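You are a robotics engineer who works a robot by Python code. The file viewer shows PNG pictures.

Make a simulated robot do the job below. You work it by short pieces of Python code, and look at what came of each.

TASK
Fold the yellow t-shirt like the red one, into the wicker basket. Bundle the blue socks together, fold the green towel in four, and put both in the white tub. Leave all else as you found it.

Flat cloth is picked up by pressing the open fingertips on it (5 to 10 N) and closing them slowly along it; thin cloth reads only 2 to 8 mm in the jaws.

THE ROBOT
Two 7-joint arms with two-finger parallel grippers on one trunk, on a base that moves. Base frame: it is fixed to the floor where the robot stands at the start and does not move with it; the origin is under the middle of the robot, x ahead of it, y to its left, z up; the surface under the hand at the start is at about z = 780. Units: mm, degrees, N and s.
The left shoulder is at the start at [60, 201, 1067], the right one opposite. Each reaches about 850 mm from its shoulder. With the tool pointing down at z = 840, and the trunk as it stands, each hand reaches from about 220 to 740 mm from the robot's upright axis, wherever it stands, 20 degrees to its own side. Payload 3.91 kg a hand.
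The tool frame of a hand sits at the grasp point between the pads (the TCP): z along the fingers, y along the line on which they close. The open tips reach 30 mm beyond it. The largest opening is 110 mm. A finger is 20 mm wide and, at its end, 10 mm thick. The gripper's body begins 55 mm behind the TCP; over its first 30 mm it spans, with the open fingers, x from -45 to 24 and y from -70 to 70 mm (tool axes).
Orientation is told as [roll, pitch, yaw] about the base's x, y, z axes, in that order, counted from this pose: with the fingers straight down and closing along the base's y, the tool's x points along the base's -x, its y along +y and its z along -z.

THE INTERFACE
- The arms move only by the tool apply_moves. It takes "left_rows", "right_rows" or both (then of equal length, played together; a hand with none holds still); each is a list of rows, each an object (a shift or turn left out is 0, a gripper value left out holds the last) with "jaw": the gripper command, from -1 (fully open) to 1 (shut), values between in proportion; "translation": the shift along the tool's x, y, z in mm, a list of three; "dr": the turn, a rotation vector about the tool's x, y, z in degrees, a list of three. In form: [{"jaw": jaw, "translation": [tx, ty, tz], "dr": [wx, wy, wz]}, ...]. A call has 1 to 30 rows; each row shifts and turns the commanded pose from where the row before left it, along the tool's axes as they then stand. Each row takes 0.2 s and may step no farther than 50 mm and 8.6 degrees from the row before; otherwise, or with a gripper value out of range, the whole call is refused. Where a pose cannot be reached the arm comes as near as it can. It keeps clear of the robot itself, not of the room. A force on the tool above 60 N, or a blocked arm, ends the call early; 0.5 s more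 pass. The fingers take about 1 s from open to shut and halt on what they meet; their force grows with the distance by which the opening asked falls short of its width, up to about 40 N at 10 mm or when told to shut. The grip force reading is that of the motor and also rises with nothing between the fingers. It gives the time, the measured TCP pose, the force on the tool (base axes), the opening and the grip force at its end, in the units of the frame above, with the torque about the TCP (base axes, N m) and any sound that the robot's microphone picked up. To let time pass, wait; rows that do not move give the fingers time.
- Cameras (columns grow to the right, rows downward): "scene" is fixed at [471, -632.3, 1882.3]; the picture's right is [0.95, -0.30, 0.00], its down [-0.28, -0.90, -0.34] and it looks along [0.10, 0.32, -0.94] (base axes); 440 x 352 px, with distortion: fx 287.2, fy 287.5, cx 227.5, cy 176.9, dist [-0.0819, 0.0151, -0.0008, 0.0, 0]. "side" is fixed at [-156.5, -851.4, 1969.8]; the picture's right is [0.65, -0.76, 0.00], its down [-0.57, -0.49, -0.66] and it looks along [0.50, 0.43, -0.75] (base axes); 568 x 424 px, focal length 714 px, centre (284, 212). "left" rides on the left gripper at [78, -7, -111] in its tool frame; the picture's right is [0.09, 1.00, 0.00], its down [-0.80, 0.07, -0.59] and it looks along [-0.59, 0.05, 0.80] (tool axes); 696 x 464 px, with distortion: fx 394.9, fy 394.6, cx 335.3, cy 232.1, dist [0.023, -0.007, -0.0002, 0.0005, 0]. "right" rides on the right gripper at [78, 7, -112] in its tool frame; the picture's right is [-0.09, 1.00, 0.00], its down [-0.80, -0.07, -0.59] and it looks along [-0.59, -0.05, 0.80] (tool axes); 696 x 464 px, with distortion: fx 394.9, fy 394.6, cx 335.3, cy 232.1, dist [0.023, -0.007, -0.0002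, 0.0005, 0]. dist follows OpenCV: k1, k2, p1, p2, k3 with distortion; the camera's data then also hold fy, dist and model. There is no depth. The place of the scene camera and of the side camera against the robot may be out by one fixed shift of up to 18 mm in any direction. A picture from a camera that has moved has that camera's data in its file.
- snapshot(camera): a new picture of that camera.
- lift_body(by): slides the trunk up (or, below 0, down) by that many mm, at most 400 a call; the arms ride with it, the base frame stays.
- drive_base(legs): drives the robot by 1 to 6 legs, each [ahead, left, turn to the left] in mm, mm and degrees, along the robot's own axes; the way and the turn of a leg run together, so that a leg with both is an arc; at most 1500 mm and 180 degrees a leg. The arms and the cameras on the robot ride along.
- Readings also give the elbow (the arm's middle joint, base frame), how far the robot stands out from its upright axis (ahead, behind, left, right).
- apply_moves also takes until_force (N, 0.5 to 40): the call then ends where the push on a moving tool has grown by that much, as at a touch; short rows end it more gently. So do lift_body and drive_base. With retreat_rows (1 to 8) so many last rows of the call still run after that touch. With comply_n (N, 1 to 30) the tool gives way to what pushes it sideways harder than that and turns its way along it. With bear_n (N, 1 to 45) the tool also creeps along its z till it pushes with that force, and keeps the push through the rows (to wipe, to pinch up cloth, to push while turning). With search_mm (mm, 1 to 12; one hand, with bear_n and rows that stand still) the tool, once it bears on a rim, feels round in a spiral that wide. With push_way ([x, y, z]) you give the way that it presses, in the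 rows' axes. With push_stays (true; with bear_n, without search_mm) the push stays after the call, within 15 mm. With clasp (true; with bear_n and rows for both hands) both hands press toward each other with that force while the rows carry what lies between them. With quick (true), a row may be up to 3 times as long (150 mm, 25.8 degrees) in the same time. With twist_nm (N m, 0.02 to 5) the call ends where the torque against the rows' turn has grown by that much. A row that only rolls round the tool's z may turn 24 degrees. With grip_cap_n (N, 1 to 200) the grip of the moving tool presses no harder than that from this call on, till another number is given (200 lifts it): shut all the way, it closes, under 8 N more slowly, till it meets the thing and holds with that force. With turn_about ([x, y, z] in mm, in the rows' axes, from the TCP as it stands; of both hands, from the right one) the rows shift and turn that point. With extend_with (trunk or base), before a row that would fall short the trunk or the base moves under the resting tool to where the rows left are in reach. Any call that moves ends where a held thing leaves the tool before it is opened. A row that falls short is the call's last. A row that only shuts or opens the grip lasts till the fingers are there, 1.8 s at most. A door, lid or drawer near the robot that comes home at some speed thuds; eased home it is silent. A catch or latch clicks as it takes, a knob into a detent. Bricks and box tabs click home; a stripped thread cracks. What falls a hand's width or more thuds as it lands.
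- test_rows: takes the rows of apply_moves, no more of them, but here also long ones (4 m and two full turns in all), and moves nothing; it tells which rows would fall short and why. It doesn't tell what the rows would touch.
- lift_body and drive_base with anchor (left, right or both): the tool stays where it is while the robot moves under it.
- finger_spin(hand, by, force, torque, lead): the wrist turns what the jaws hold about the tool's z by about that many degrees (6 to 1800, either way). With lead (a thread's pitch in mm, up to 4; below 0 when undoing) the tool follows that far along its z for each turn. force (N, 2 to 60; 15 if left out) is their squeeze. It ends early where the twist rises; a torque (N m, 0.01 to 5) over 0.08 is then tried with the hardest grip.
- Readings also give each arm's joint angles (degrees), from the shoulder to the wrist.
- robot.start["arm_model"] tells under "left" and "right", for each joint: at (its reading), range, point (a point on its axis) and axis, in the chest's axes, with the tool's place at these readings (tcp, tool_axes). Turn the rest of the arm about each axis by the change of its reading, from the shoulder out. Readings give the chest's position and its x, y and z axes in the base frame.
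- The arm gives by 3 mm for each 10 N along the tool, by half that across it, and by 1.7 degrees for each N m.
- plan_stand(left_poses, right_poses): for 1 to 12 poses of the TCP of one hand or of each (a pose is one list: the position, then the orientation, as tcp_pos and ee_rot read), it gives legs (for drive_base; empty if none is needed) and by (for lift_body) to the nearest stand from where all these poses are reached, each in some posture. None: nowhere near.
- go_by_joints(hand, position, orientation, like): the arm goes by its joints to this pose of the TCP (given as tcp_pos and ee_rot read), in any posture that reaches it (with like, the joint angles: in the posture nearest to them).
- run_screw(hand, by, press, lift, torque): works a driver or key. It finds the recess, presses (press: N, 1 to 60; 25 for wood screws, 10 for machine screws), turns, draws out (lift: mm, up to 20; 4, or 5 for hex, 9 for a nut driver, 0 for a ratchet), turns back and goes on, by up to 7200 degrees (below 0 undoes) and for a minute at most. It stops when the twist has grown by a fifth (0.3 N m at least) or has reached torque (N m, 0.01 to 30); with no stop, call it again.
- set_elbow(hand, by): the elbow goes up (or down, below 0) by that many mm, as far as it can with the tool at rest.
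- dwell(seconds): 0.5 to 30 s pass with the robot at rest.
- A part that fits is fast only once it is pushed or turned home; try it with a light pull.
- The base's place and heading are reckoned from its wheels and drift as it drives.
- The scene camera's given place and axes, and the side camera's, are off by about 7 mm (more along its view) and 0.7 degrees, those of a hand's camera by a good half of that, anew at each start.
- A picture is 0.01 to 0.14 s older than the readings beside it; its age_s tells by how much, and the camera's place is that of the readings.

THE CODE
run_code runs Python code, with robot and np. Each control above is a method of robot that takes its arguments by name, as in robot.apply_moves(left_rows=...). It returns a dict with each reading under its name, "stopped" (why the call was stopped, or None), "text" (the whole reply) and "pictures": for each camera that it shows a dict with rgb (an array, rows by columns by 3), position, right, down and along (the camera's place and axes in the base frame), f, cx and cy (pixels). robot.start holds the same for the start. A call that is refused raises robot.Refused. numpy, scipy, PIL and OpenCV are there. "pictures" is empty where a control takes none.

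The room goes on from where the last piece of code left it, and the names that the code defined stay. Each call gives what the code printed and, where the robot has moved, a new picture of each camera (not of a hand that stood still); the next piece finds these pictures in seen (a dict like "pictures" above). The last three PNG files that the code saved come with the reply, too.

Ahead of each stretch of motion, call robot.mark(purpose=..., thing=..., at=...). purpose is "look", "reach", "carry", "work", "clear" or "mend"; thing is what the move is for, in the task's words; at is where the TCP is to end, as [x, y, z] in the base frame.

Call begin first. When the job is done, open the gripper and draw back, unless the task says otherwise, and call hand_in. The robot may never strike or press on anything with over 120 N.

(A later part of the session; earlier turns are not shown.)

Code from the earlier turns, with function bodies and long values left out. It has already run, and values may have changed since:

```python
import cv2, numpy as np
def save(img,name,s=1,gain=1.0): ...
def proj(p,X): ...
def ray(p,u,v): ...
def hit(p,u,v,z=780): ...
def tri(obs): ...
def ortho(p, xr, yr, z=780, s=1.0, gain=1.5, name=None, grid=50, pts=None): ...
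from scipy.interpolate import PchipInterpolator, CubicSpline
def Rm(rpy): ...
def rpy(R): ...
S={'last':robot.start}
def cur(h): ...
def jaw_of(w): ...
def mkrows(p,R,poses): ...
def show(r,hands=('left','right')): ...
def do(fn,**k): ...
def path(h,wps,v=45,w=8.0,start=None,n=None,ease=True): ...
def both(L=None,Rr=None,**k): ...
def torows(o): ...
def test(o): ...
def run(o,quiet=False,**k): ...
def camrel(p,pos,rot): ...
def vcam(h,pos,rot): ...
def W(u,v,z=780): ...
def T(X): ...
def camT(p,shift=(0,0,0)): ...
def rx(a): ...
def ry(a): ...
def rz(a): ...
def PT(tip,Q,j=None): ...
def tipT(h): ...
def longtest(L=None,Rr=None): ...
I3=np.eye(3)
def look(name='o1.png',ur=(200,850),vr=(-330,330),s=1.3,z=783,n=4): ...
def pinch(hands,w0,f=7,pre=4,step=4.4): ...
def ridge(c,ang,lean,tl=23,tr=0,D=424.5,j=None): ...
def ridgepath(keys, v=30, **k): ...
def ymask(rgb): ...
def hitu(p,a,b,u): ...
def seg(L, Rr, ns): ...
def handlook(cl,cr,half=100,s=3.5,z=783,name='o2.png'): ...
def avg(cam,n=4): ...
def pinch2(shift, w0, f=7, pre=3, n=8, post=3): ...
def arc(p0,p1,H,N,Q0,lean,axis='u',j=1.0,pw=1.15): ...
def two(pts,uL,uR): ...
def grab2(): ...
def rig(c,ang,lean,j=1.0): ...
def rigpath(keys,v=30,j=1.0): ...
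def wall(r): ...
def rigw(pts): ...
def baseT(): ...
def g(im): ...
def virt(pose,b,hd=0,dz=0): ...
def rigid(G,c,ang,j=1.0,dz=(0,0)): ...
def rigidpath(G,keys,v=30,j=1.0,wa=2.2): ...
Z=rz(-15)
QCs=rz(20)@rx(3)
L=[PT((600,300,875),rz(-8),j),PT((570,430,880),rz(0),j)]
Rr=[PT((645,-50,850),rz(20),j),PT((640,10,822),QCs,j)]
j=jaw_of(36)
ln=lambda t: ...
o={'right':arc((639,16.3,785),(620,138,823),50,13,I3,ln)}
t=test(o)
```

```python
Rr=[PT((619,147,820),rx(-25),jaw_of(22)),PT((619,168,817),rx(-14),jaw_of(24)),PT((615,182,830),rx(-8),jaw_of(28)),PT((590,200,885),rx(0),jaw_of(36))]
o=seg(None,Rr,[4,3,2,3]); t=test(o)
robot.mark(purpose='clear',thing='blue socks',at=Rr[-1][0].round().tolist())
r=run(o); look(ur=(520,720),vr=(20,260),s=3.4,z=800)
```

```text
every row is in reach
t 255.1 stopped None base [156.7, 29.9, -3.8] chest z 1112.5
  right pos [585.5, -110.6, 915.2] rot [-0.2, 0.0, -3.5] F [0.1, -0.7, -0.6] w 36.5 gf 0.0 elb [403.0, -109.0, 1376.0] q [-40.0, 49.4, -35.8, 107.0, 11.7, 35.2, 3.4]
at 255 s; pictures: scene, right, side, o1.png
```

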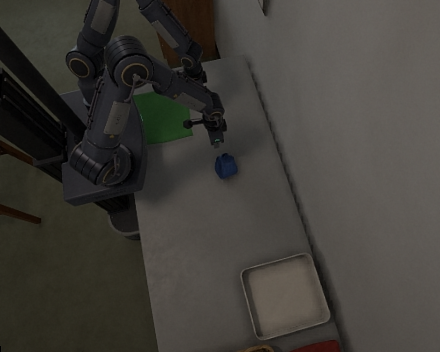

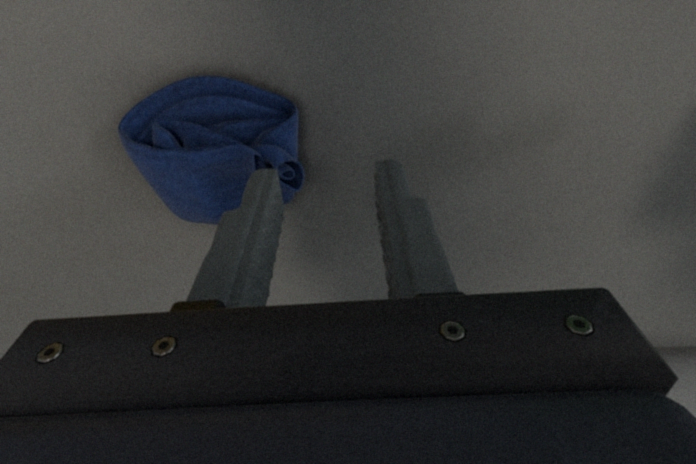

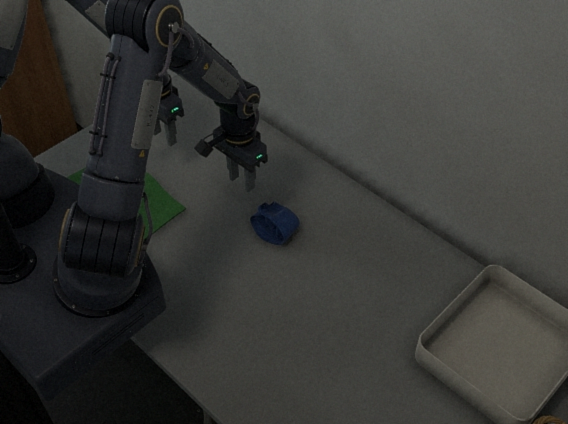

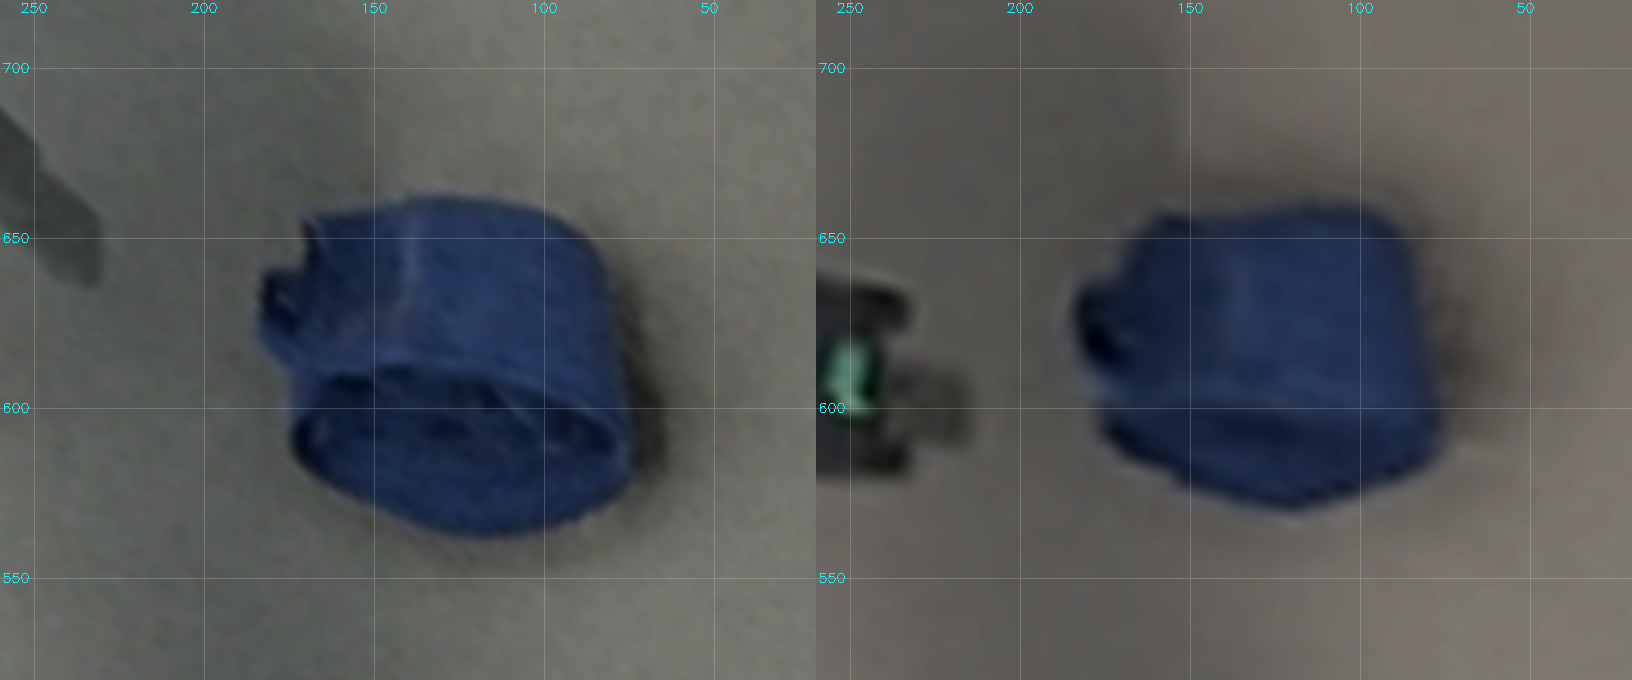

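```python
robot.mark(purpose='reach',thing='green towel',at=W(382,328,812).round().tolist())
r=do('drive_base',legs=[[-140,0,0]]); show(r); print(baseT())
look(ur=(220,580),vr=(250,650),s=2.1,z=784,n=6)
j=jaw_of(44); Y=rz(91)
L=[PT((395,555,860),rz(70),j),PT((384,556,815),Y,j)]
Rr=[PT((395,315,860),rz(70),j),PT((381,328,815),Y,j)]
o=seg(L,Rr,[9,4]); t=test(o)
```

```text
t 256.5 stopped None base [16.9, 38.6, -3.8] chest z 1112.4
  left pos [442.7, 128.7, 908.6] rot [0.0, 0.1, -3.8] F [0.0, -0.2, 0.0] w 42.2 gf 0.1 elb [301.0, 230.0, 1376.0] q [-21.1, 42.2, -11.0, 111.5, -22.6, 33.3, 32.5]
  right pos [447.0, -103.3, 914.2] rot [-0.2, 0.1, -3.6] F [0.4, -0.6, -0.2] w 36.5 gf 0.0 elb [264.0, -101.0, 1375.0] q [-39.8, 49.5, -35.8, 106.9, 11.7, 35.3, 3.3]
(array([ 12.84522658, 313.42503115]), -0.19999999999999973)
every row is in reach
at 257 s; pictures: scene, right, left, side, o1.png
```

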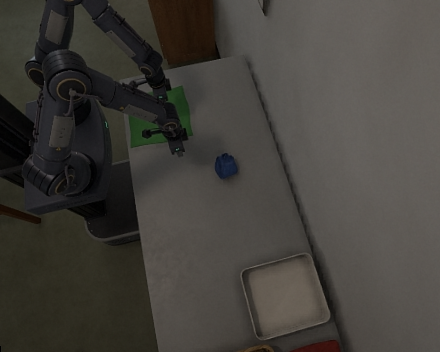

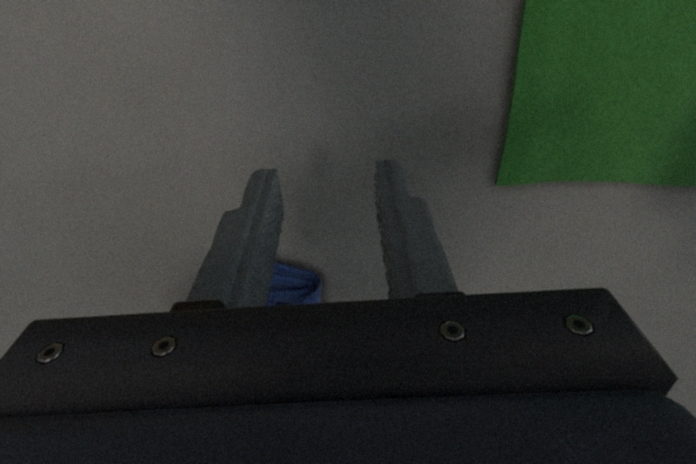

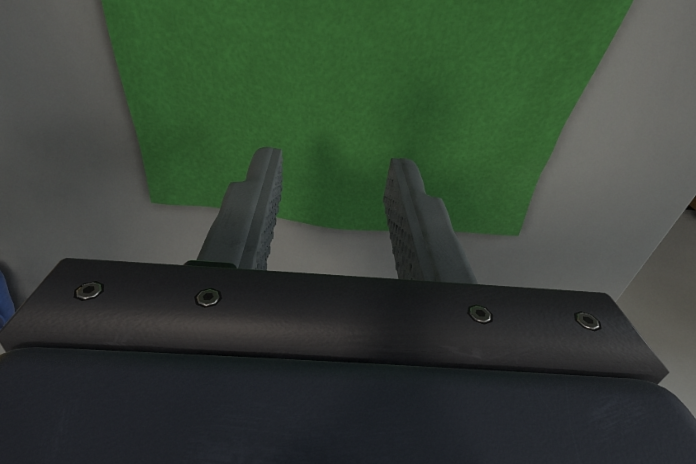

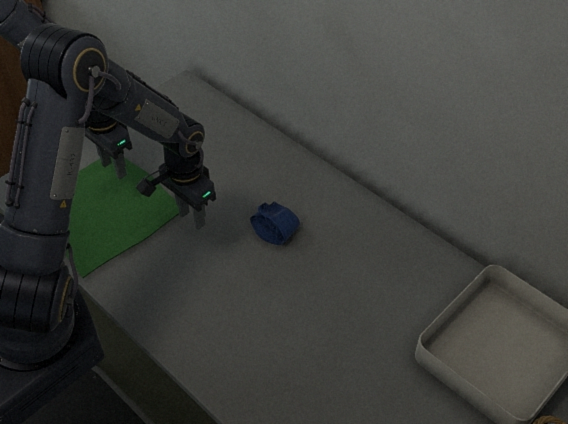

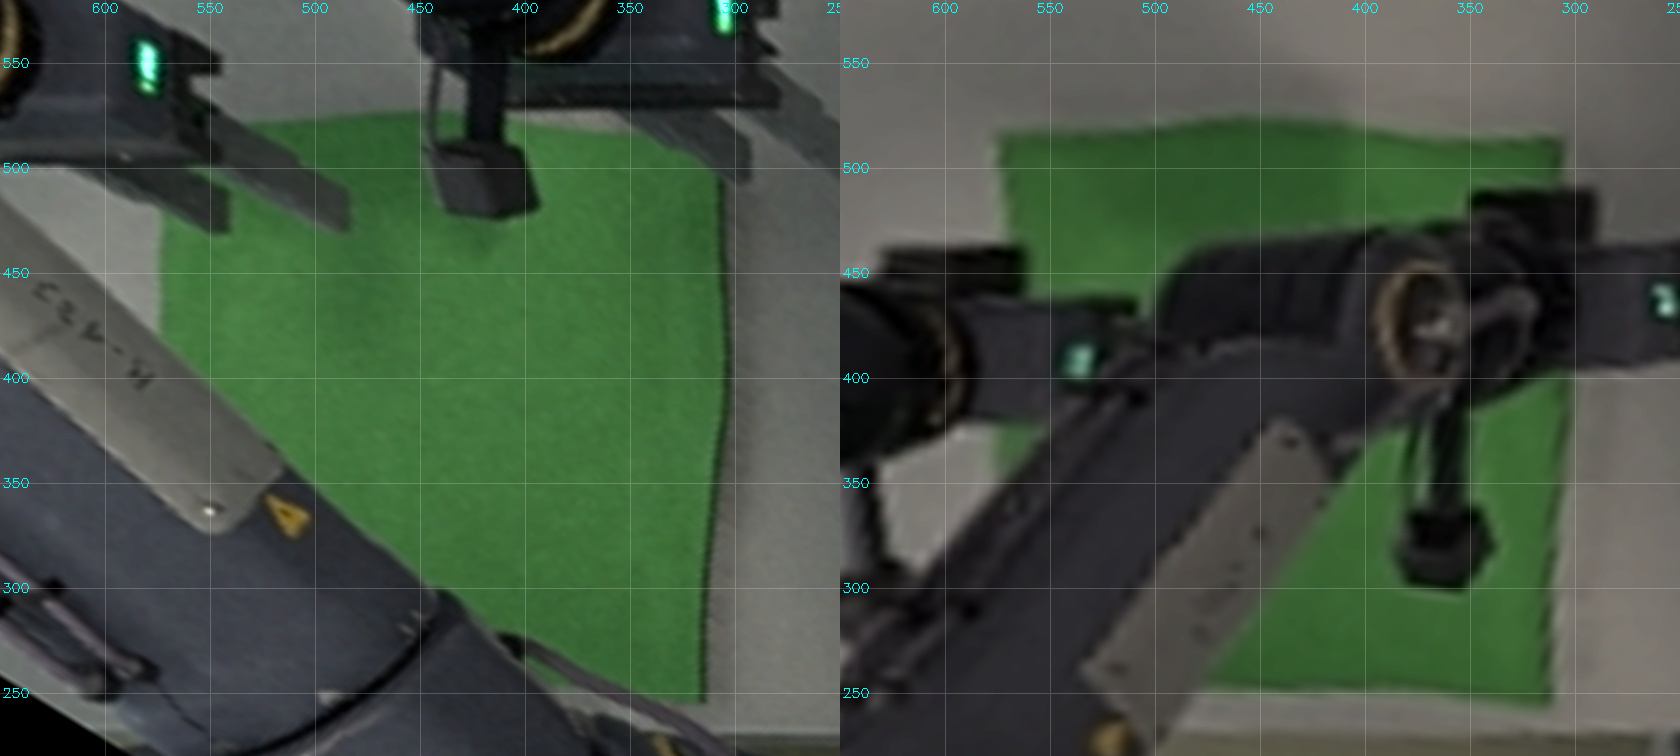

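```python
pl=camT(avg('left',3)); pr=camT(avg('right',3))
fr=(hit(pl,152,202,783)+hit(pr,497,185,783))/2; fl=hit(pl,519,235,783); print(hit(pl,152,202,783),hit(pr,497,185,783),fl)
uR=fr[0]-134.0; uL=fl[0]-134.0; vR=fr[1]+22; vL=fl[1]-24
print(uR,vR,uL,vL)
Y=rz(88.6)
L=[PT((uL+8,vL,850),rz(72),j),PT((uL,vL,800),Y,j),PT((uL,vL,786),Y,j)]
Rr=[PT((uR+8,vR-10,850),rz(72),j),PT((uR,vR,800),Y,j),PT((uR,vR,786),Y,j)]
o=seg(L,Rr,[9,4,2]); t=test(o)
if 'every row' in t['text'] and abs(uR-381)<10 and abs(uL-385)<10:
    r=run(o)
    r=pinch2({'left':(0.3,0,0),'right':(0.3,0,0)},44,f=7,pre=3,n=10)
    look(ur=(220,580),vr=(250,650),s=2.1,z=784,n=3)
```

```text
[515.03345798 307.49327686 783.        ] [517.61667024 309.72364176 783.        ] [521.33454394 575.36518347 783.        ]
382.32506411315 330.6084593081264 387.33454394423404 551.3651834741972
every row is in reach
t 260.5 stopped None base [16.8, 38.6, -3.8] chest z 1112.5
  left pos [404.2, 251.9, 816.6] rot [0.0, 0.2, 85.0] F [0.0, -0.2, 0.1] w 42.2 gf 0.1 elb [348.0, 244.0, 1330.0] q [-11.0, 50.9, -27.4, 119.9, 6.9, 10.1, 75.6]
  right pos [385.5, 33.0, 816.5] rot [0.0, 0.1, 85.0] F [0.0, -0.6, -0.4] w 42.6 gf 0.0 elb [305.0, -46.0, 1314.0] q [-40.1, 65.1, -12.2, 106.6, -16.1, 20.8, -39.5]
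t 271.7 stopped None base [16.8, 38.6, -3.8] chest z 1112.5
  left pos [404.6, 251.6, 813.4] rot [-0.3, 0.1, 84.8] F [-0.3, 0.0, 7.3] w 4.2 gf 39.7 elb [351.0, 244.0, 1327.0] q [-10.7, 51.6, -27.1, 119.8, 7.0, 9.2, 75.3]
  right pos [385.1, 32.8, 813.9] rot [0.0, 0.0, 85.0] F [-2.3, 0.1, 6.7] w 6.1 gf 7.6 elb [307.0, -46.0, 1312.0] q [-39.8, 65.6, -12.1, 106.4, -16.2, 20.5, -39.5]
[array([386.6, 550.3, 783.4]), array([380.7, 330.8, 783.9])]
at 272 s; pictures: scene, right, left, side, o1.png
```

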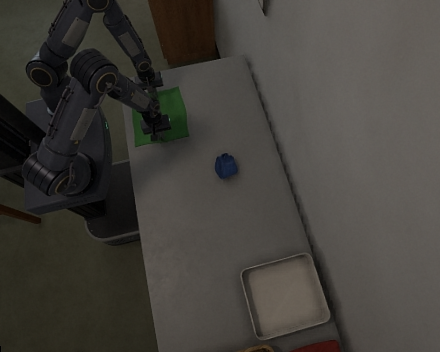

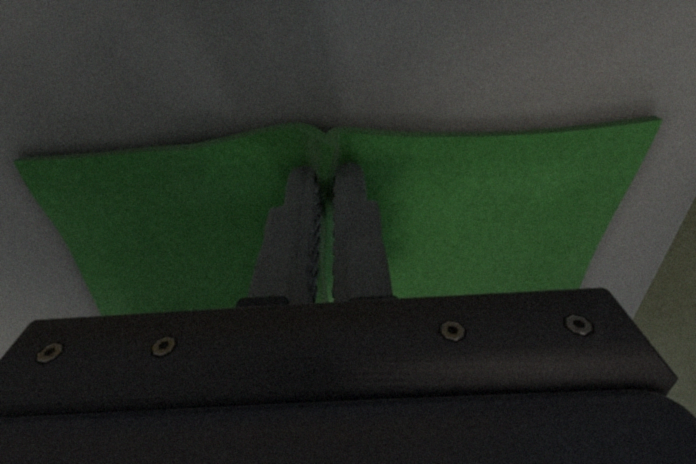

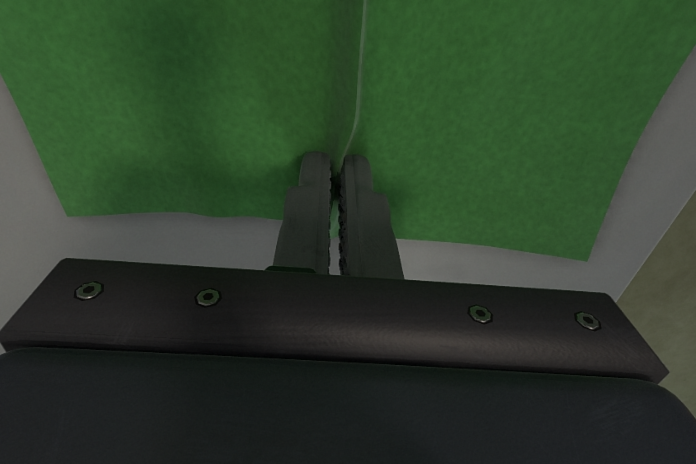

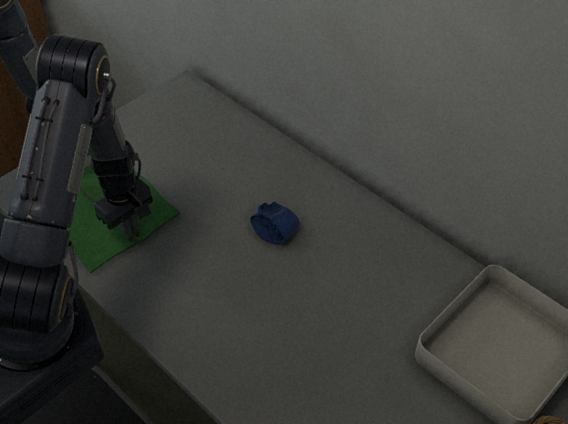

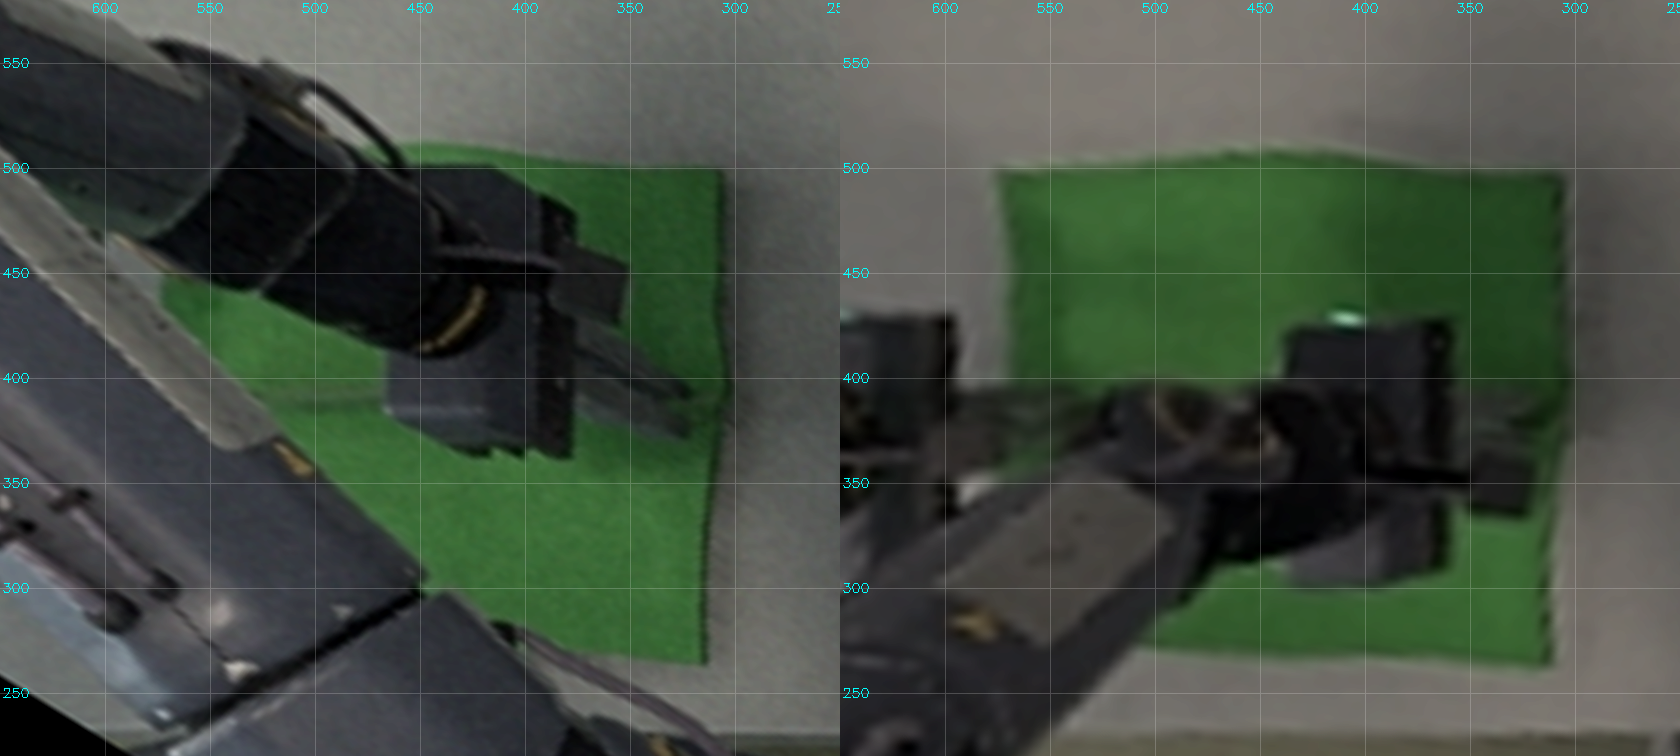

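```python
GT=grab2(); GT['dl'][2]=0; GT['dr'][2]=0
def rigT(c,lean,j=1.0,G=None):
    G=G or GT; c=np.array(c,float); B=rz(-1.5)@ry(lean)@rz(1.5)
    return PT(c+G['dl'],B@G['Ql'],j),PT(c+G['dr'],B@G['Qr'],j)
def pathT(keys,v=18,j=1.0):
    K=np.array(keys,float)
    d=np.linalg.norm(np.diff(K[:,:3],axis=0),axis=1)+np.abs(np.diff(K[:,3]))*1.0
    s=np.r_[0,np.cumsum(d)]; f=PchipInterpolator(s,K)
    N=int(np.ceil(s[-1]/v)); tt=np.linspace(0,1,N+1)[1:]; tt=0.6*tt+0.4*tt*tt*(3-2*tt)
    ps=[rigT(f(t)[:3],f(t)[3],j) for t in tt*s[-1]]
    return {'left':[a[0] for a in ps],'right':[a[1] for a in ps]}
o=pathT([(*GT['c'],0),(383,440.5,860,0),(380,440.5,920,6)],v=20); t=test(o)
robot.mark(purpose='work',thing='green towel',at=W(530,330,822).round().tolist())
r=run(o); print(tipT('left'),tipT('right'))
save(avg('right',3)['rgb'][:300,150:520],'c.png',3,2.0)
```

```text
every row is in reach
t 274.3 stopped None base [16.8, 38.6, -3.8] chest z 1112.5
  left pos [403.5, 251.6, 947.9] rot [5.8, 0.2, 84.9] F [-0.2, -0.8, -0.3] w 3.8 gf 40.1 elb [248.0, 235.0, 1411.0] q [-30.4, 32.9, -42.4, 118.0, 1.5, 39.8, 81.0]
  right pos [384.0, 32.1, 947.2] rot [5.8, -0.1, 85.0] F [0.4, 0.3, -0.7] w 5.7 gf 5.9 elb [256.0, -118.0, 1385.0] q [-38.4, 46.1, -6.1, 105.2, -12.2, 45.5, -44.5]
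[382.2746019  550.25475177 918.05376057] [376.59946575 330.11440416 917.35362419]
at 275 s; pictures: scene, right, left, side, c.png
```

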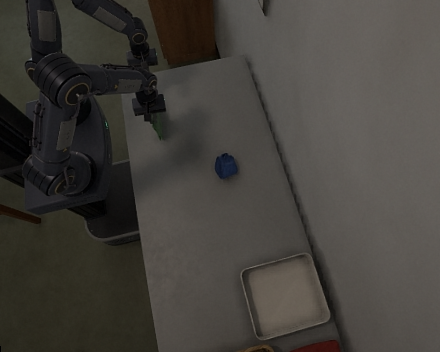

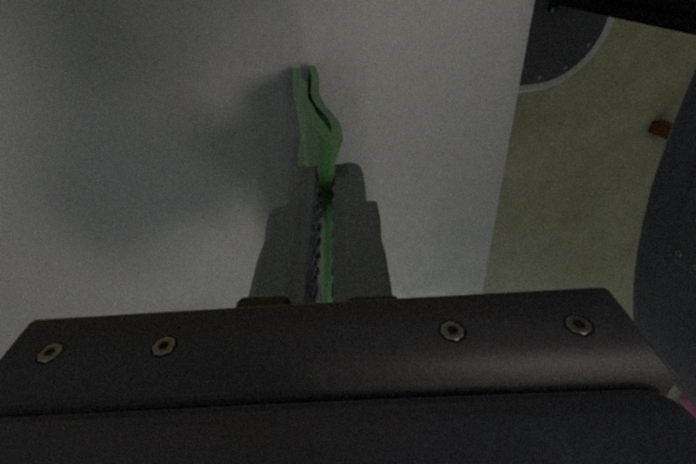

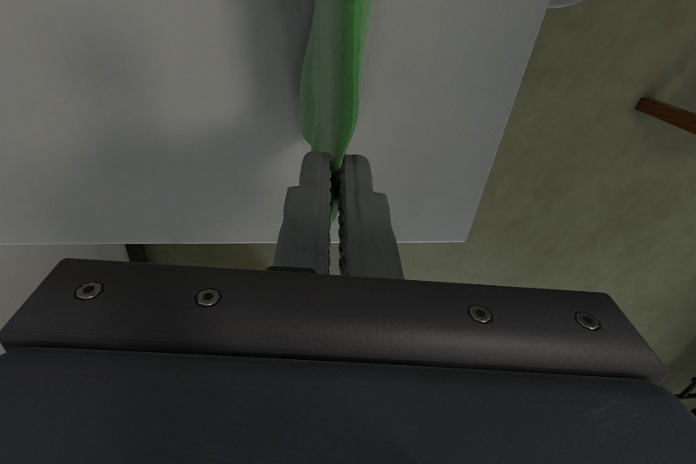

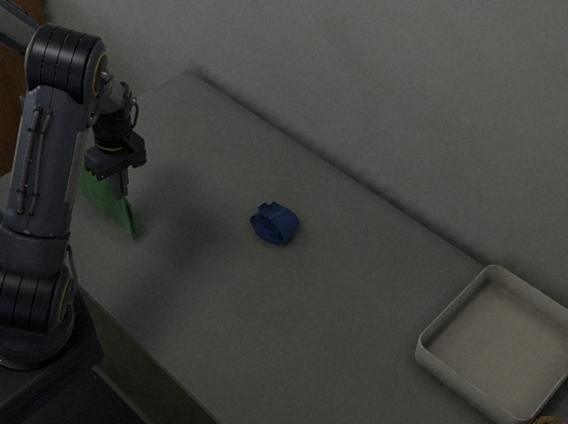

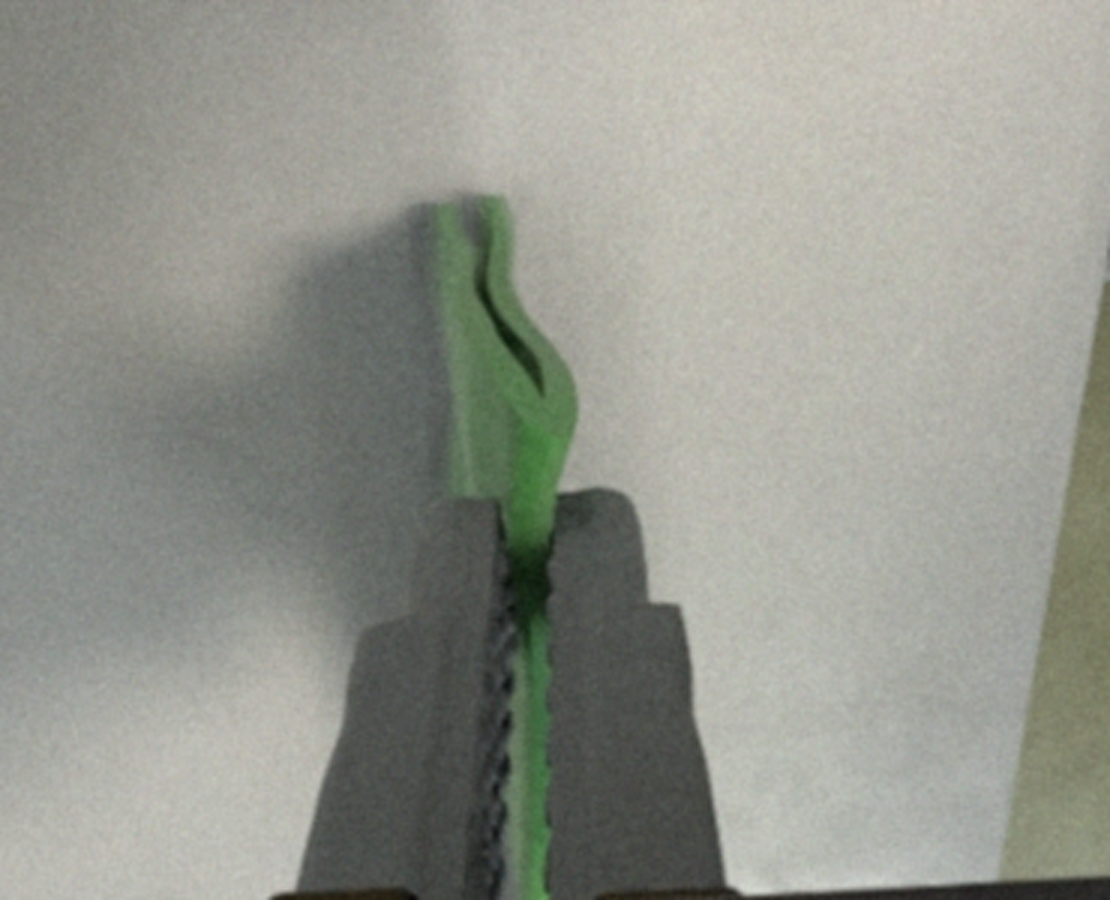

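```python
c=(tipT('left')+tipT('right'))/2
o=pathT([(*c,6),(388,440.5,897,10),(422,440.5,878,16),(482,440.5,830,25),(522,440.5,798,30)],v=15); print(len(o['left'])); t=test(o)
if 'every row' in t['text']:
    r=run(o); print(tipT('left'),tipT('right'))
    ps=[rigT((526,440.5,800),28,jaw_of(20)),rigT((550,440.5,801),18,jaw_of(24)),rigT((555,440.5,825),10,jaw_of(30)),rigT((540,440.5,870),0,jaw_of(44))]
    o=seg([p[0] for p in ps],[p[1] for p in ps],[4,3,2,2]); t=test(o)
    robot.mark(purpose='clear',thing='green towel',at=ps[-1][1][0].round().tolist())
    r=run(o); look(ur=(340,620),vr=(250,650),s=2.1,z=786,n=5); handlook((470,540),(470,420),half=130,s=2.8,z=786)
```

```text
15
every row is in reach
t 279.4 stopped None base [16.8, 38.6, -3.8] chest z 1112.5
  left pos [558.3, 242.9, 823.6] rot [29.5, -0.1, 85.0] F [-0.2, -0.5, -0.1] w 3.8 gf 39.8 elb [414.0, 206.0, 1200.0] q [-6.5, 76.5, -31.9, 54.9, 8.2, 80.1, 80.9]
  right pos [538.6, 23.4, 823.0] rot [30.2, 0.2, 85.2] F [0.5, 0.0, 0.3] w 5.3 gf 5.3 elb [390.0, -98.0, 1154.0] q [-17.0, 88.7, -1.0, 38.0, -6.9, 87.8, -64.5]
[525.58161063 551.72316654 797.48936889] [519.38100249 331.23838596 797.07191391]
every row is in reach
t 282.8 stopped None base [16.8, 38.6, -3.8] chest z 1111.6
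  left pos [560.0, 240.9, 901.3] rot [-0.1, 0.0, 84.9] F [0.1, -0.1, -0.2] w 43.7 gf 0.1 elb [343.0, 215.0, 1334.0] q [-17.3, 52.2, -33.8, 88.1, 8.9, 43.3, 77.9]
  right pos [540.6, 22.2, 900.1] rot [0.0, 0.1, 84.8] F [0.0, -0.6, -0.3] w 44.5 gf 0.1 elb [330.0, -98.0, 1306.0] q [-29.3, 63.2, -9.0, 76.1, -13.4, 50.2, -54.7]
at 283 s; pictures: scene, right, left, side, o1.png, o2.png
```

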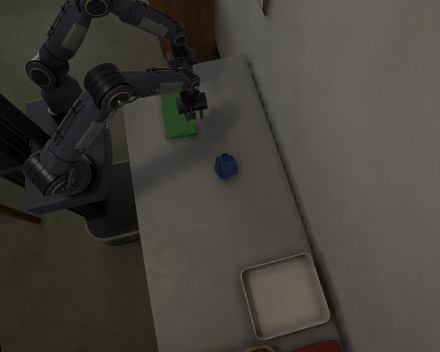

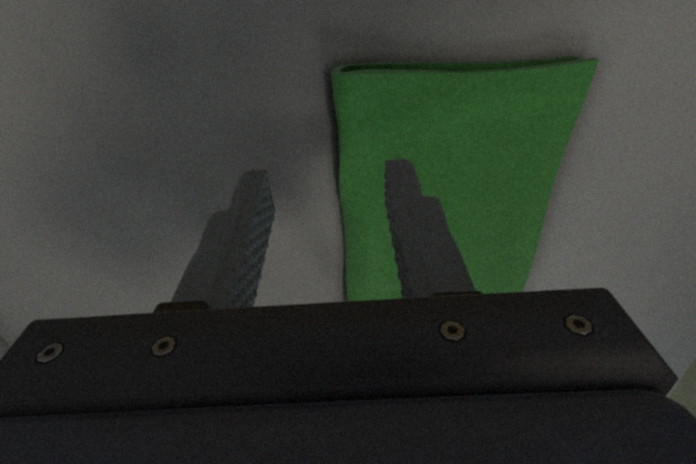

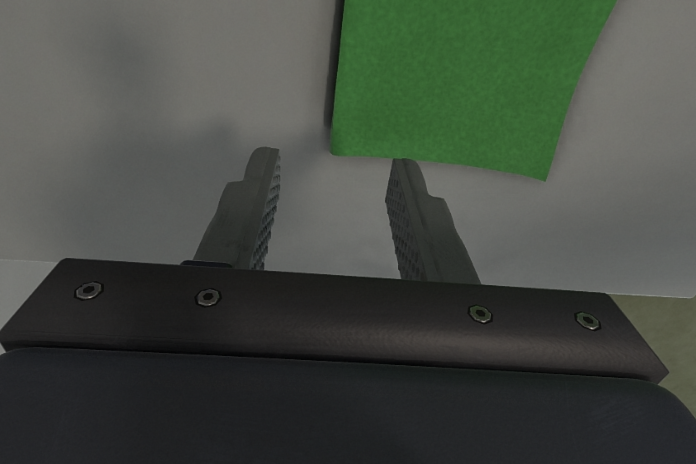

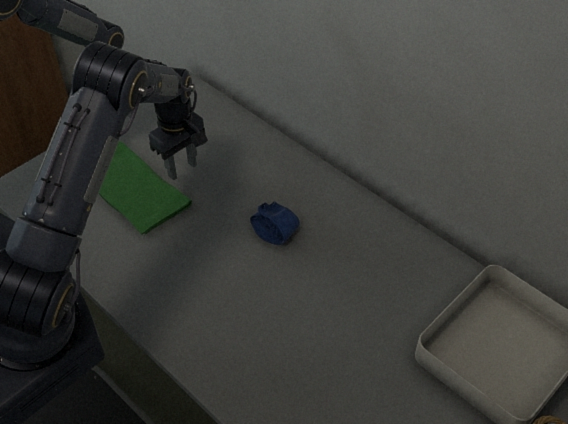

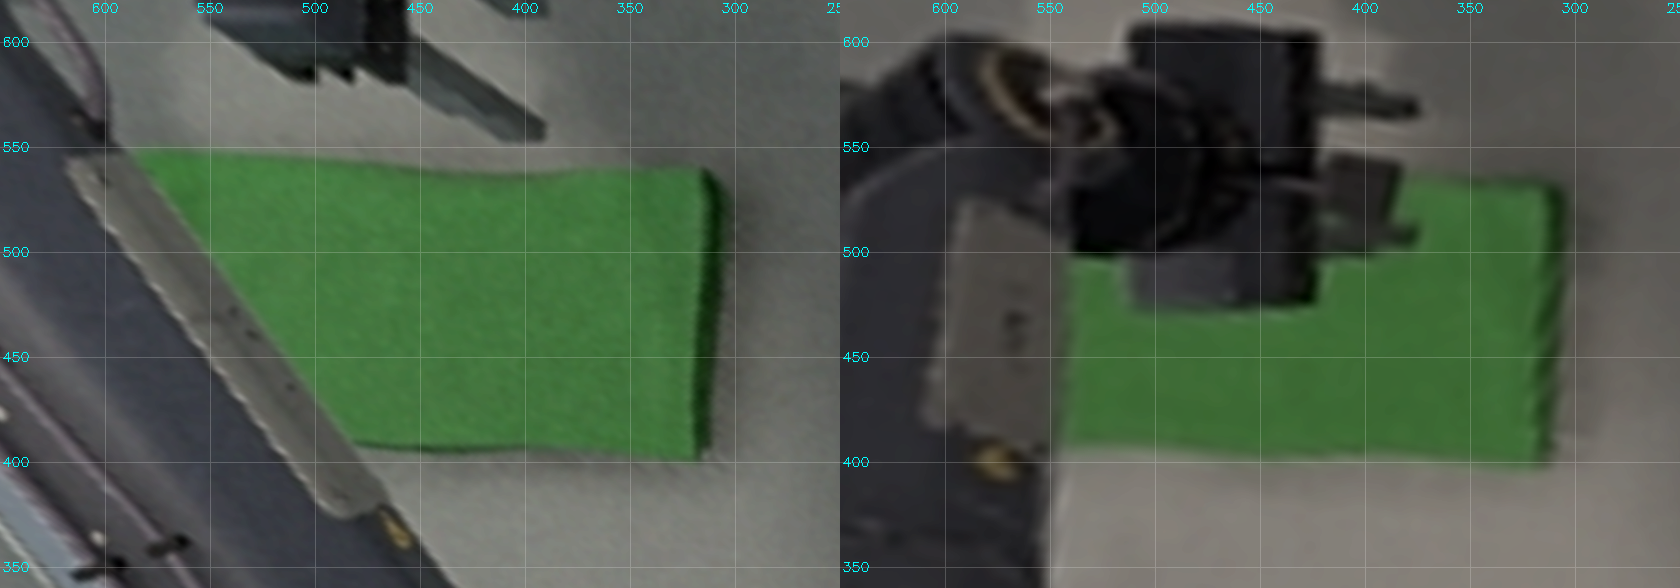

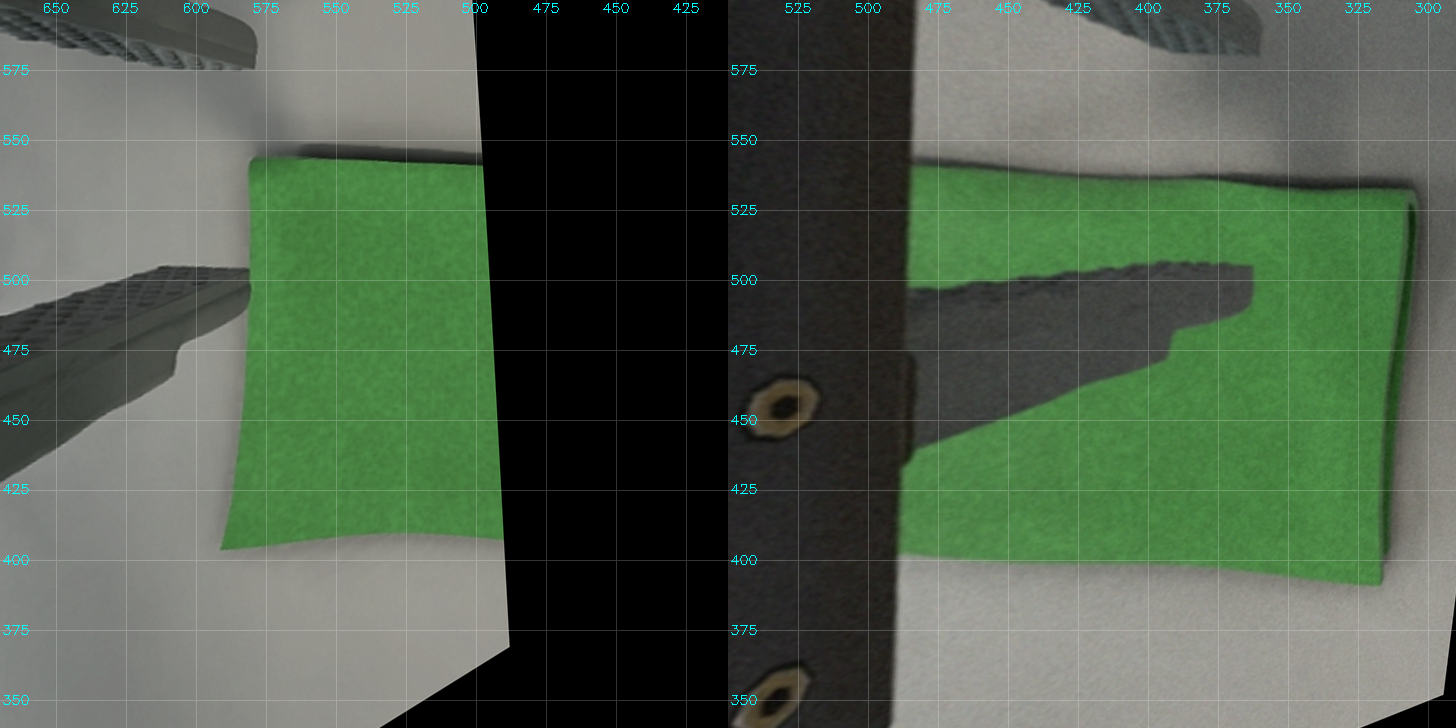

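```python
j=jaw_of(46); QW=rz(-3.2); QB=rz(93)
L=[PT((480,470,850),rz(12),j),PT((469,448,802),QW,j),PT((469,448,789.5),QW,j)]
Rr=[PT((600,160,885),rz(92),-1.0),PT((612,128,868),QB,-1.0),PT((612,127,865),QB,-1.0)]
o=seg(L,Rr,[10,4,2]); t=test(o)
robot.mark(purpose='reach',thing='green towel',at=PT((469,448,786),QW)[0].round().tolist())
if 'every row' in t['text']:
    r=run(o)
    r=pinch2({'left':(0.3,0,0)},46,f=8,pre=3,n=10)
    handlook((470,448),(610,135),half=140,s=2.7,z=790)
```

```text
every row is in reach
t 287.3 stopped None base [16.8, 38.6, -3.8] chest z 1111.6
  left pos [480.2, 144.4, 819.3] rot [-0.1, 0.1, -6.8] F [0.0, 0.0, 0.9] w 45.6 gf 0.1 elb [363.0, 208.0, 1309.0] q [-15.3, 57.4, -14.3, 102.3, -18.8, 24.8, 21.8]
  right pos [603.0, -185.2, 894.7] rot [-0.2, -0.3, 89.3] F [0.0, -0.7, -0.2] w 109.8 gf 0.1 elb [348.0, -221.0, 1283.0] q [-5.2, 59.3, -7.1, 68.2, -16.9, 54.1, -81.6]
t 293.1 stopped None base [16.9, 38.6, -3.8] chest z 1111.7
  left pos [481.4, 143.6, 817.3] rot [-0.2, 0.0, -7.1] F [0.4, -0.1, 7.6] w 7.2 gf 34.9 elb [364.0, 209.0, 1307.0] q [-15.1, 57.8, -14.1, 101.9, -18.8, 24.7, 21.5]
[array([469.8, 447.3, 787.3])]
at 293 s; pictures: scene, right, left, side, o2.png
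```

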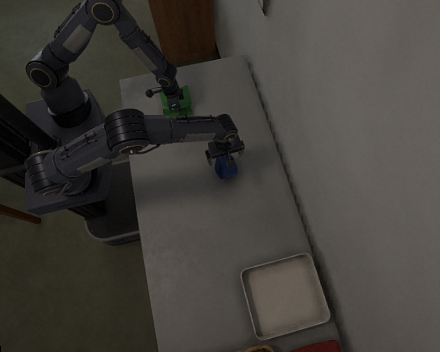

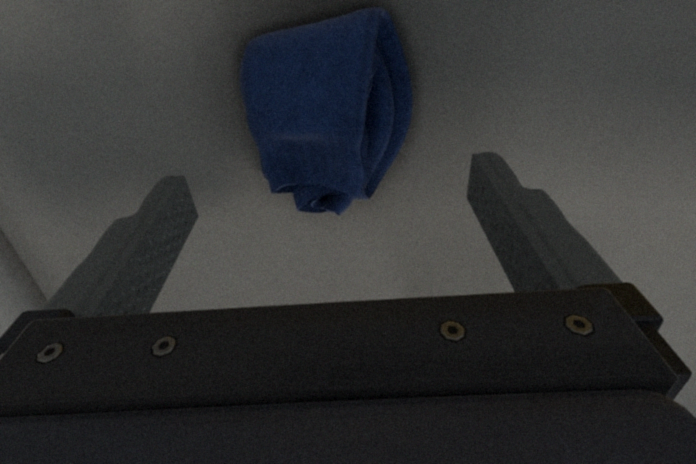

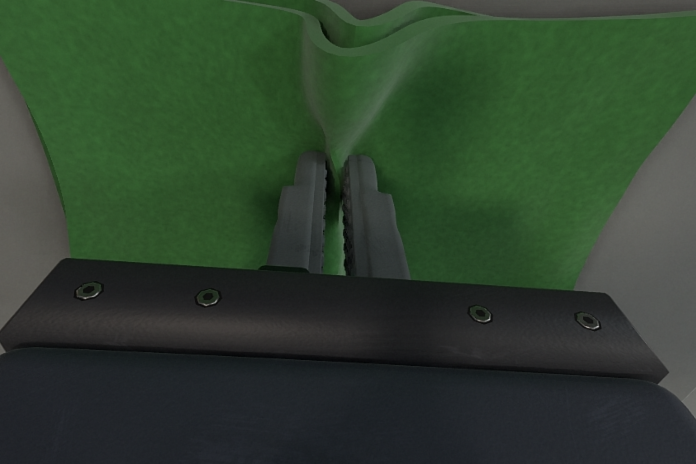

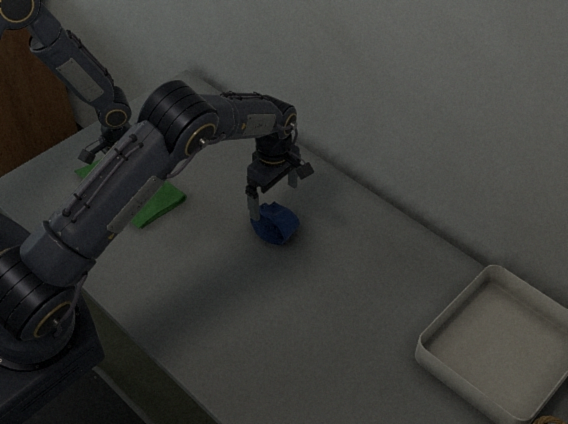

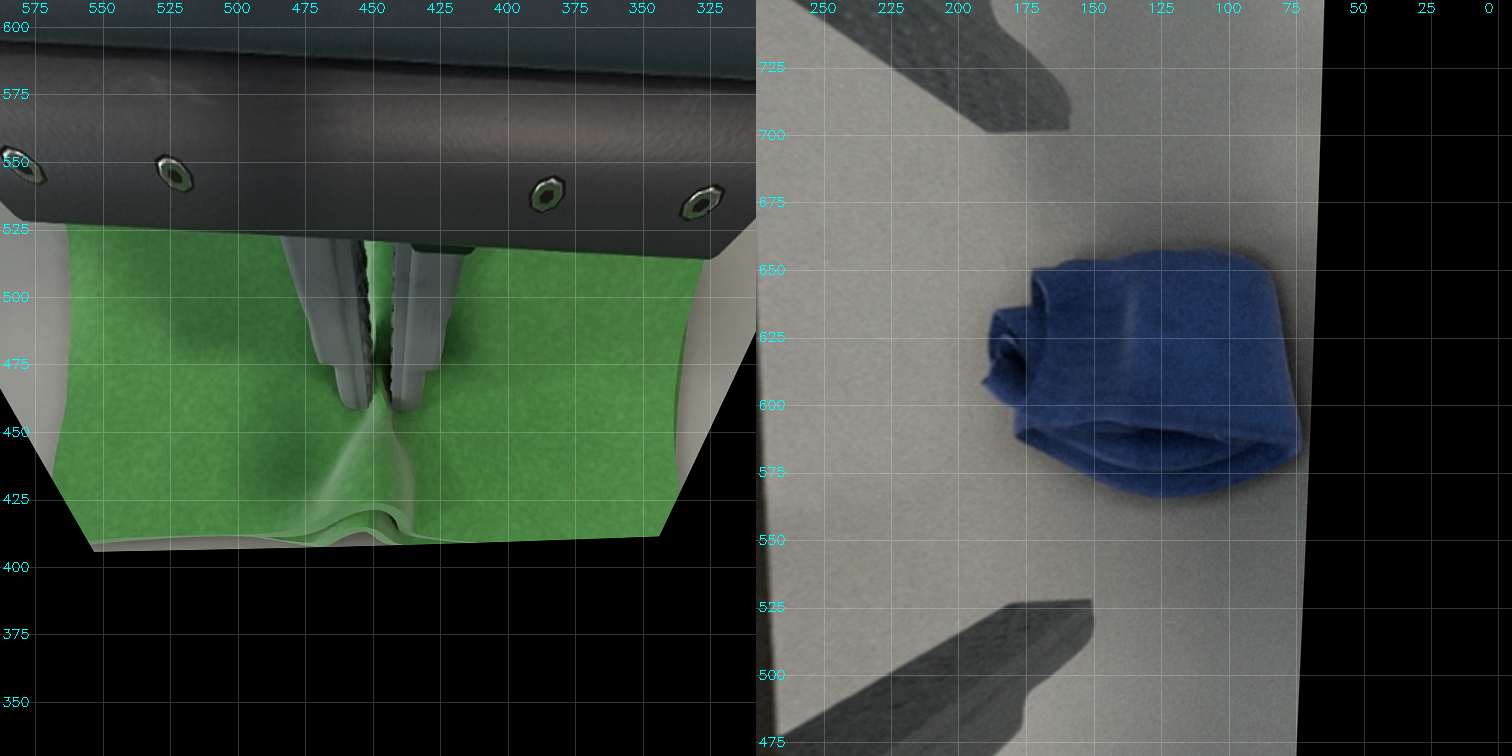

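```python
L=[PT((469.8,447.3,850),QW,1.0),PT((469.8,447.3,940),QW,1.0)]
Rr=[PT((611,128,820),QB,-1.0),PT((611,128,783.5),QB,-1.0)]
o=seg(L,Rr,[4,5]); t=test(o)
robot.mark(purpose='work',thing='green towel',at=L[-1][0].round().tolist())
r=run(o); print(tipT('right'))
sd=avg('side',5); save(sd['rgb'][90:290,40:340],'c.png',4,2.3)
```

```text
every row is in reach
t 295.4 stopped None base [16.8, 38.6, -3.8] chest z 1111.6
  left pos [481.0, 144.6, 967.1] rot [0.0, 0.1, -6.7] F [-0.1, 0.1, -0.6] w 7.2 gf 34.9 elb [279.0, 246.0, 1391.0] q [-21.3, 36.8, -12.8, 103.2, -17.0, 45.7, 20.4]
  right pos [602.2, -184.1, 813.1] rot [0.1, 0.2, 89.3] F [0.1, -0.6, -0.4] w 109.8 gf 0.1 elb [373.0, -216.0, 1232.0] q [-2.6, 68.8, -7.6, 65.5, -18.1, 47.2, -80.9]
[610.92672469 127.8085355  783.10022846]
at 297 s; pictures: scene, right, left, side, c.png
```

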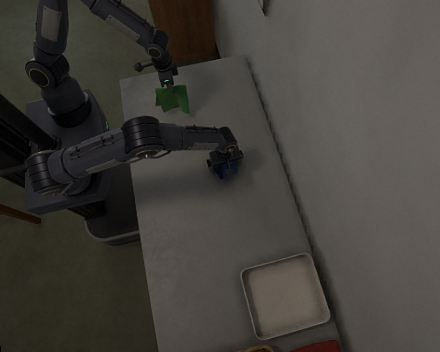

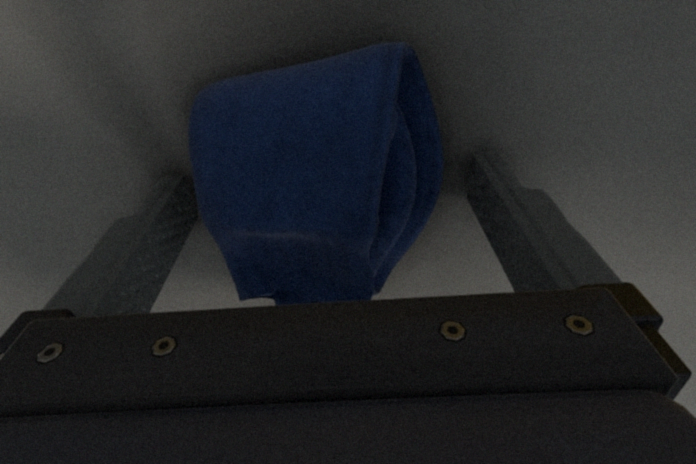

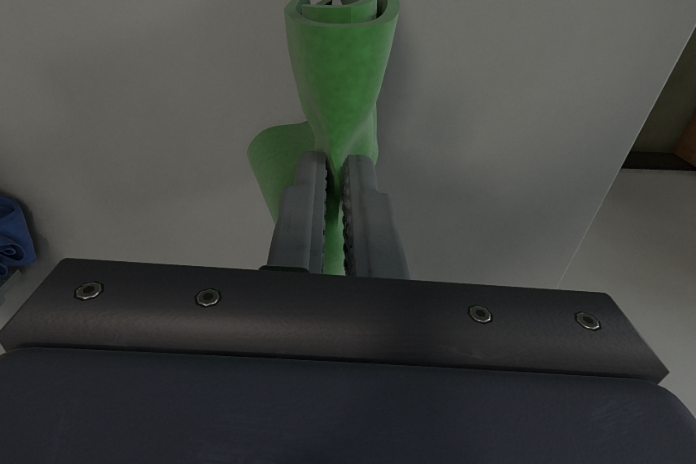

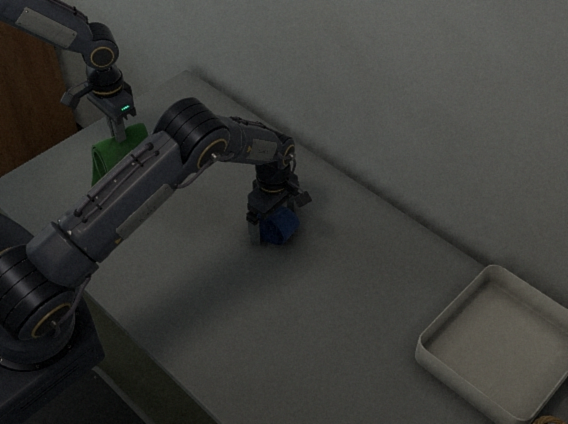

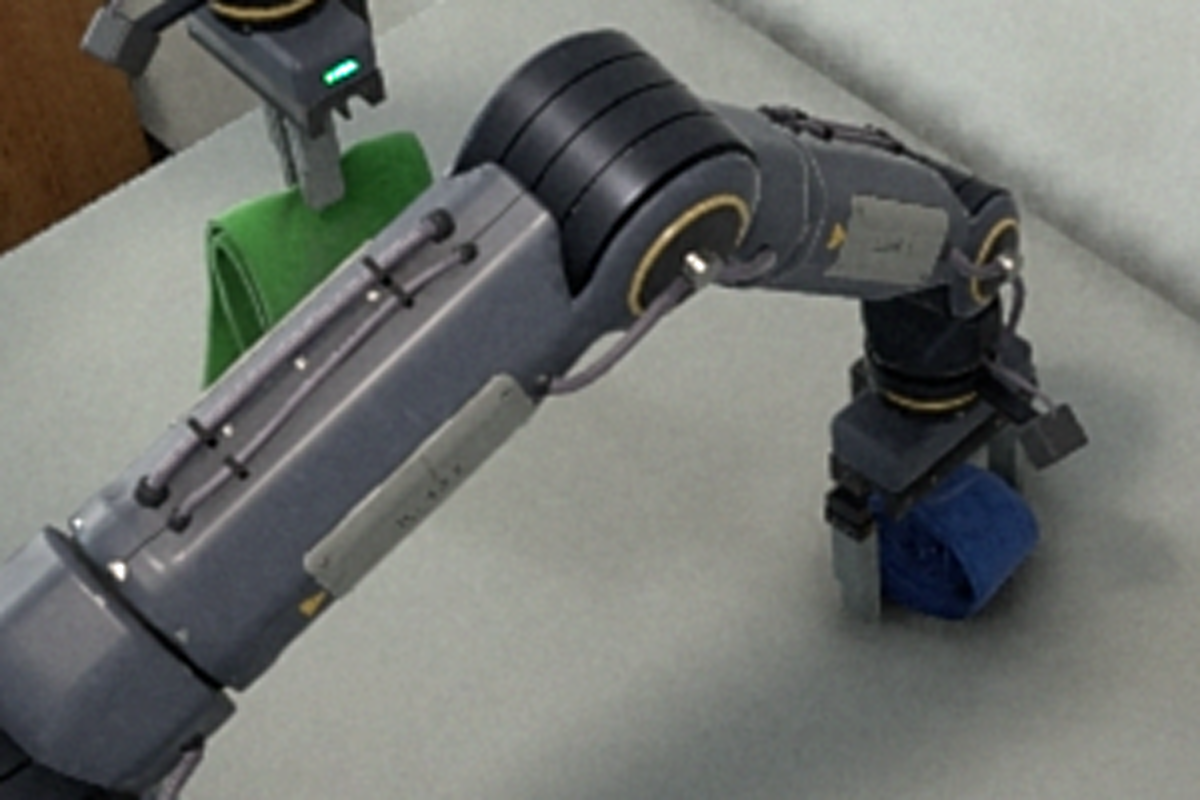

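```python
save(avg('scene',6)['rgb'][60:130,130:220],'d.png',10,2.2)
robot.mark(purpose='reach',thing='bundled blue socks',at=cur('right')[0].round().tolist())
rows=[{'jaw':jaw_of(w),'translation':[0,0,0.2]} for w in np.linspace(110,40,9)[1:]]+[{'jaw':jaw_of(40)}]
r=do('apply_moves',right_rows=rows); S['jaw_right']=jaw_of(40); show(r,['right'])
```

```text
t 305.7 stopped None base [16.8, 38.6, -3.8] chest z 1111.6
  right pos [603.0, -183.4, 811.7] rot [0.5, 0.2, 89.3] F [0.1, -0.8, 0.4] w 40.7 gf 0.5 elb [374.0, -215.0, 1229.0] q [-2.6, 69.2, -7.5, 64.8, -18.1, 47.9, -80.9]
at 306 s; pictures: scene, right, side, d.png
```

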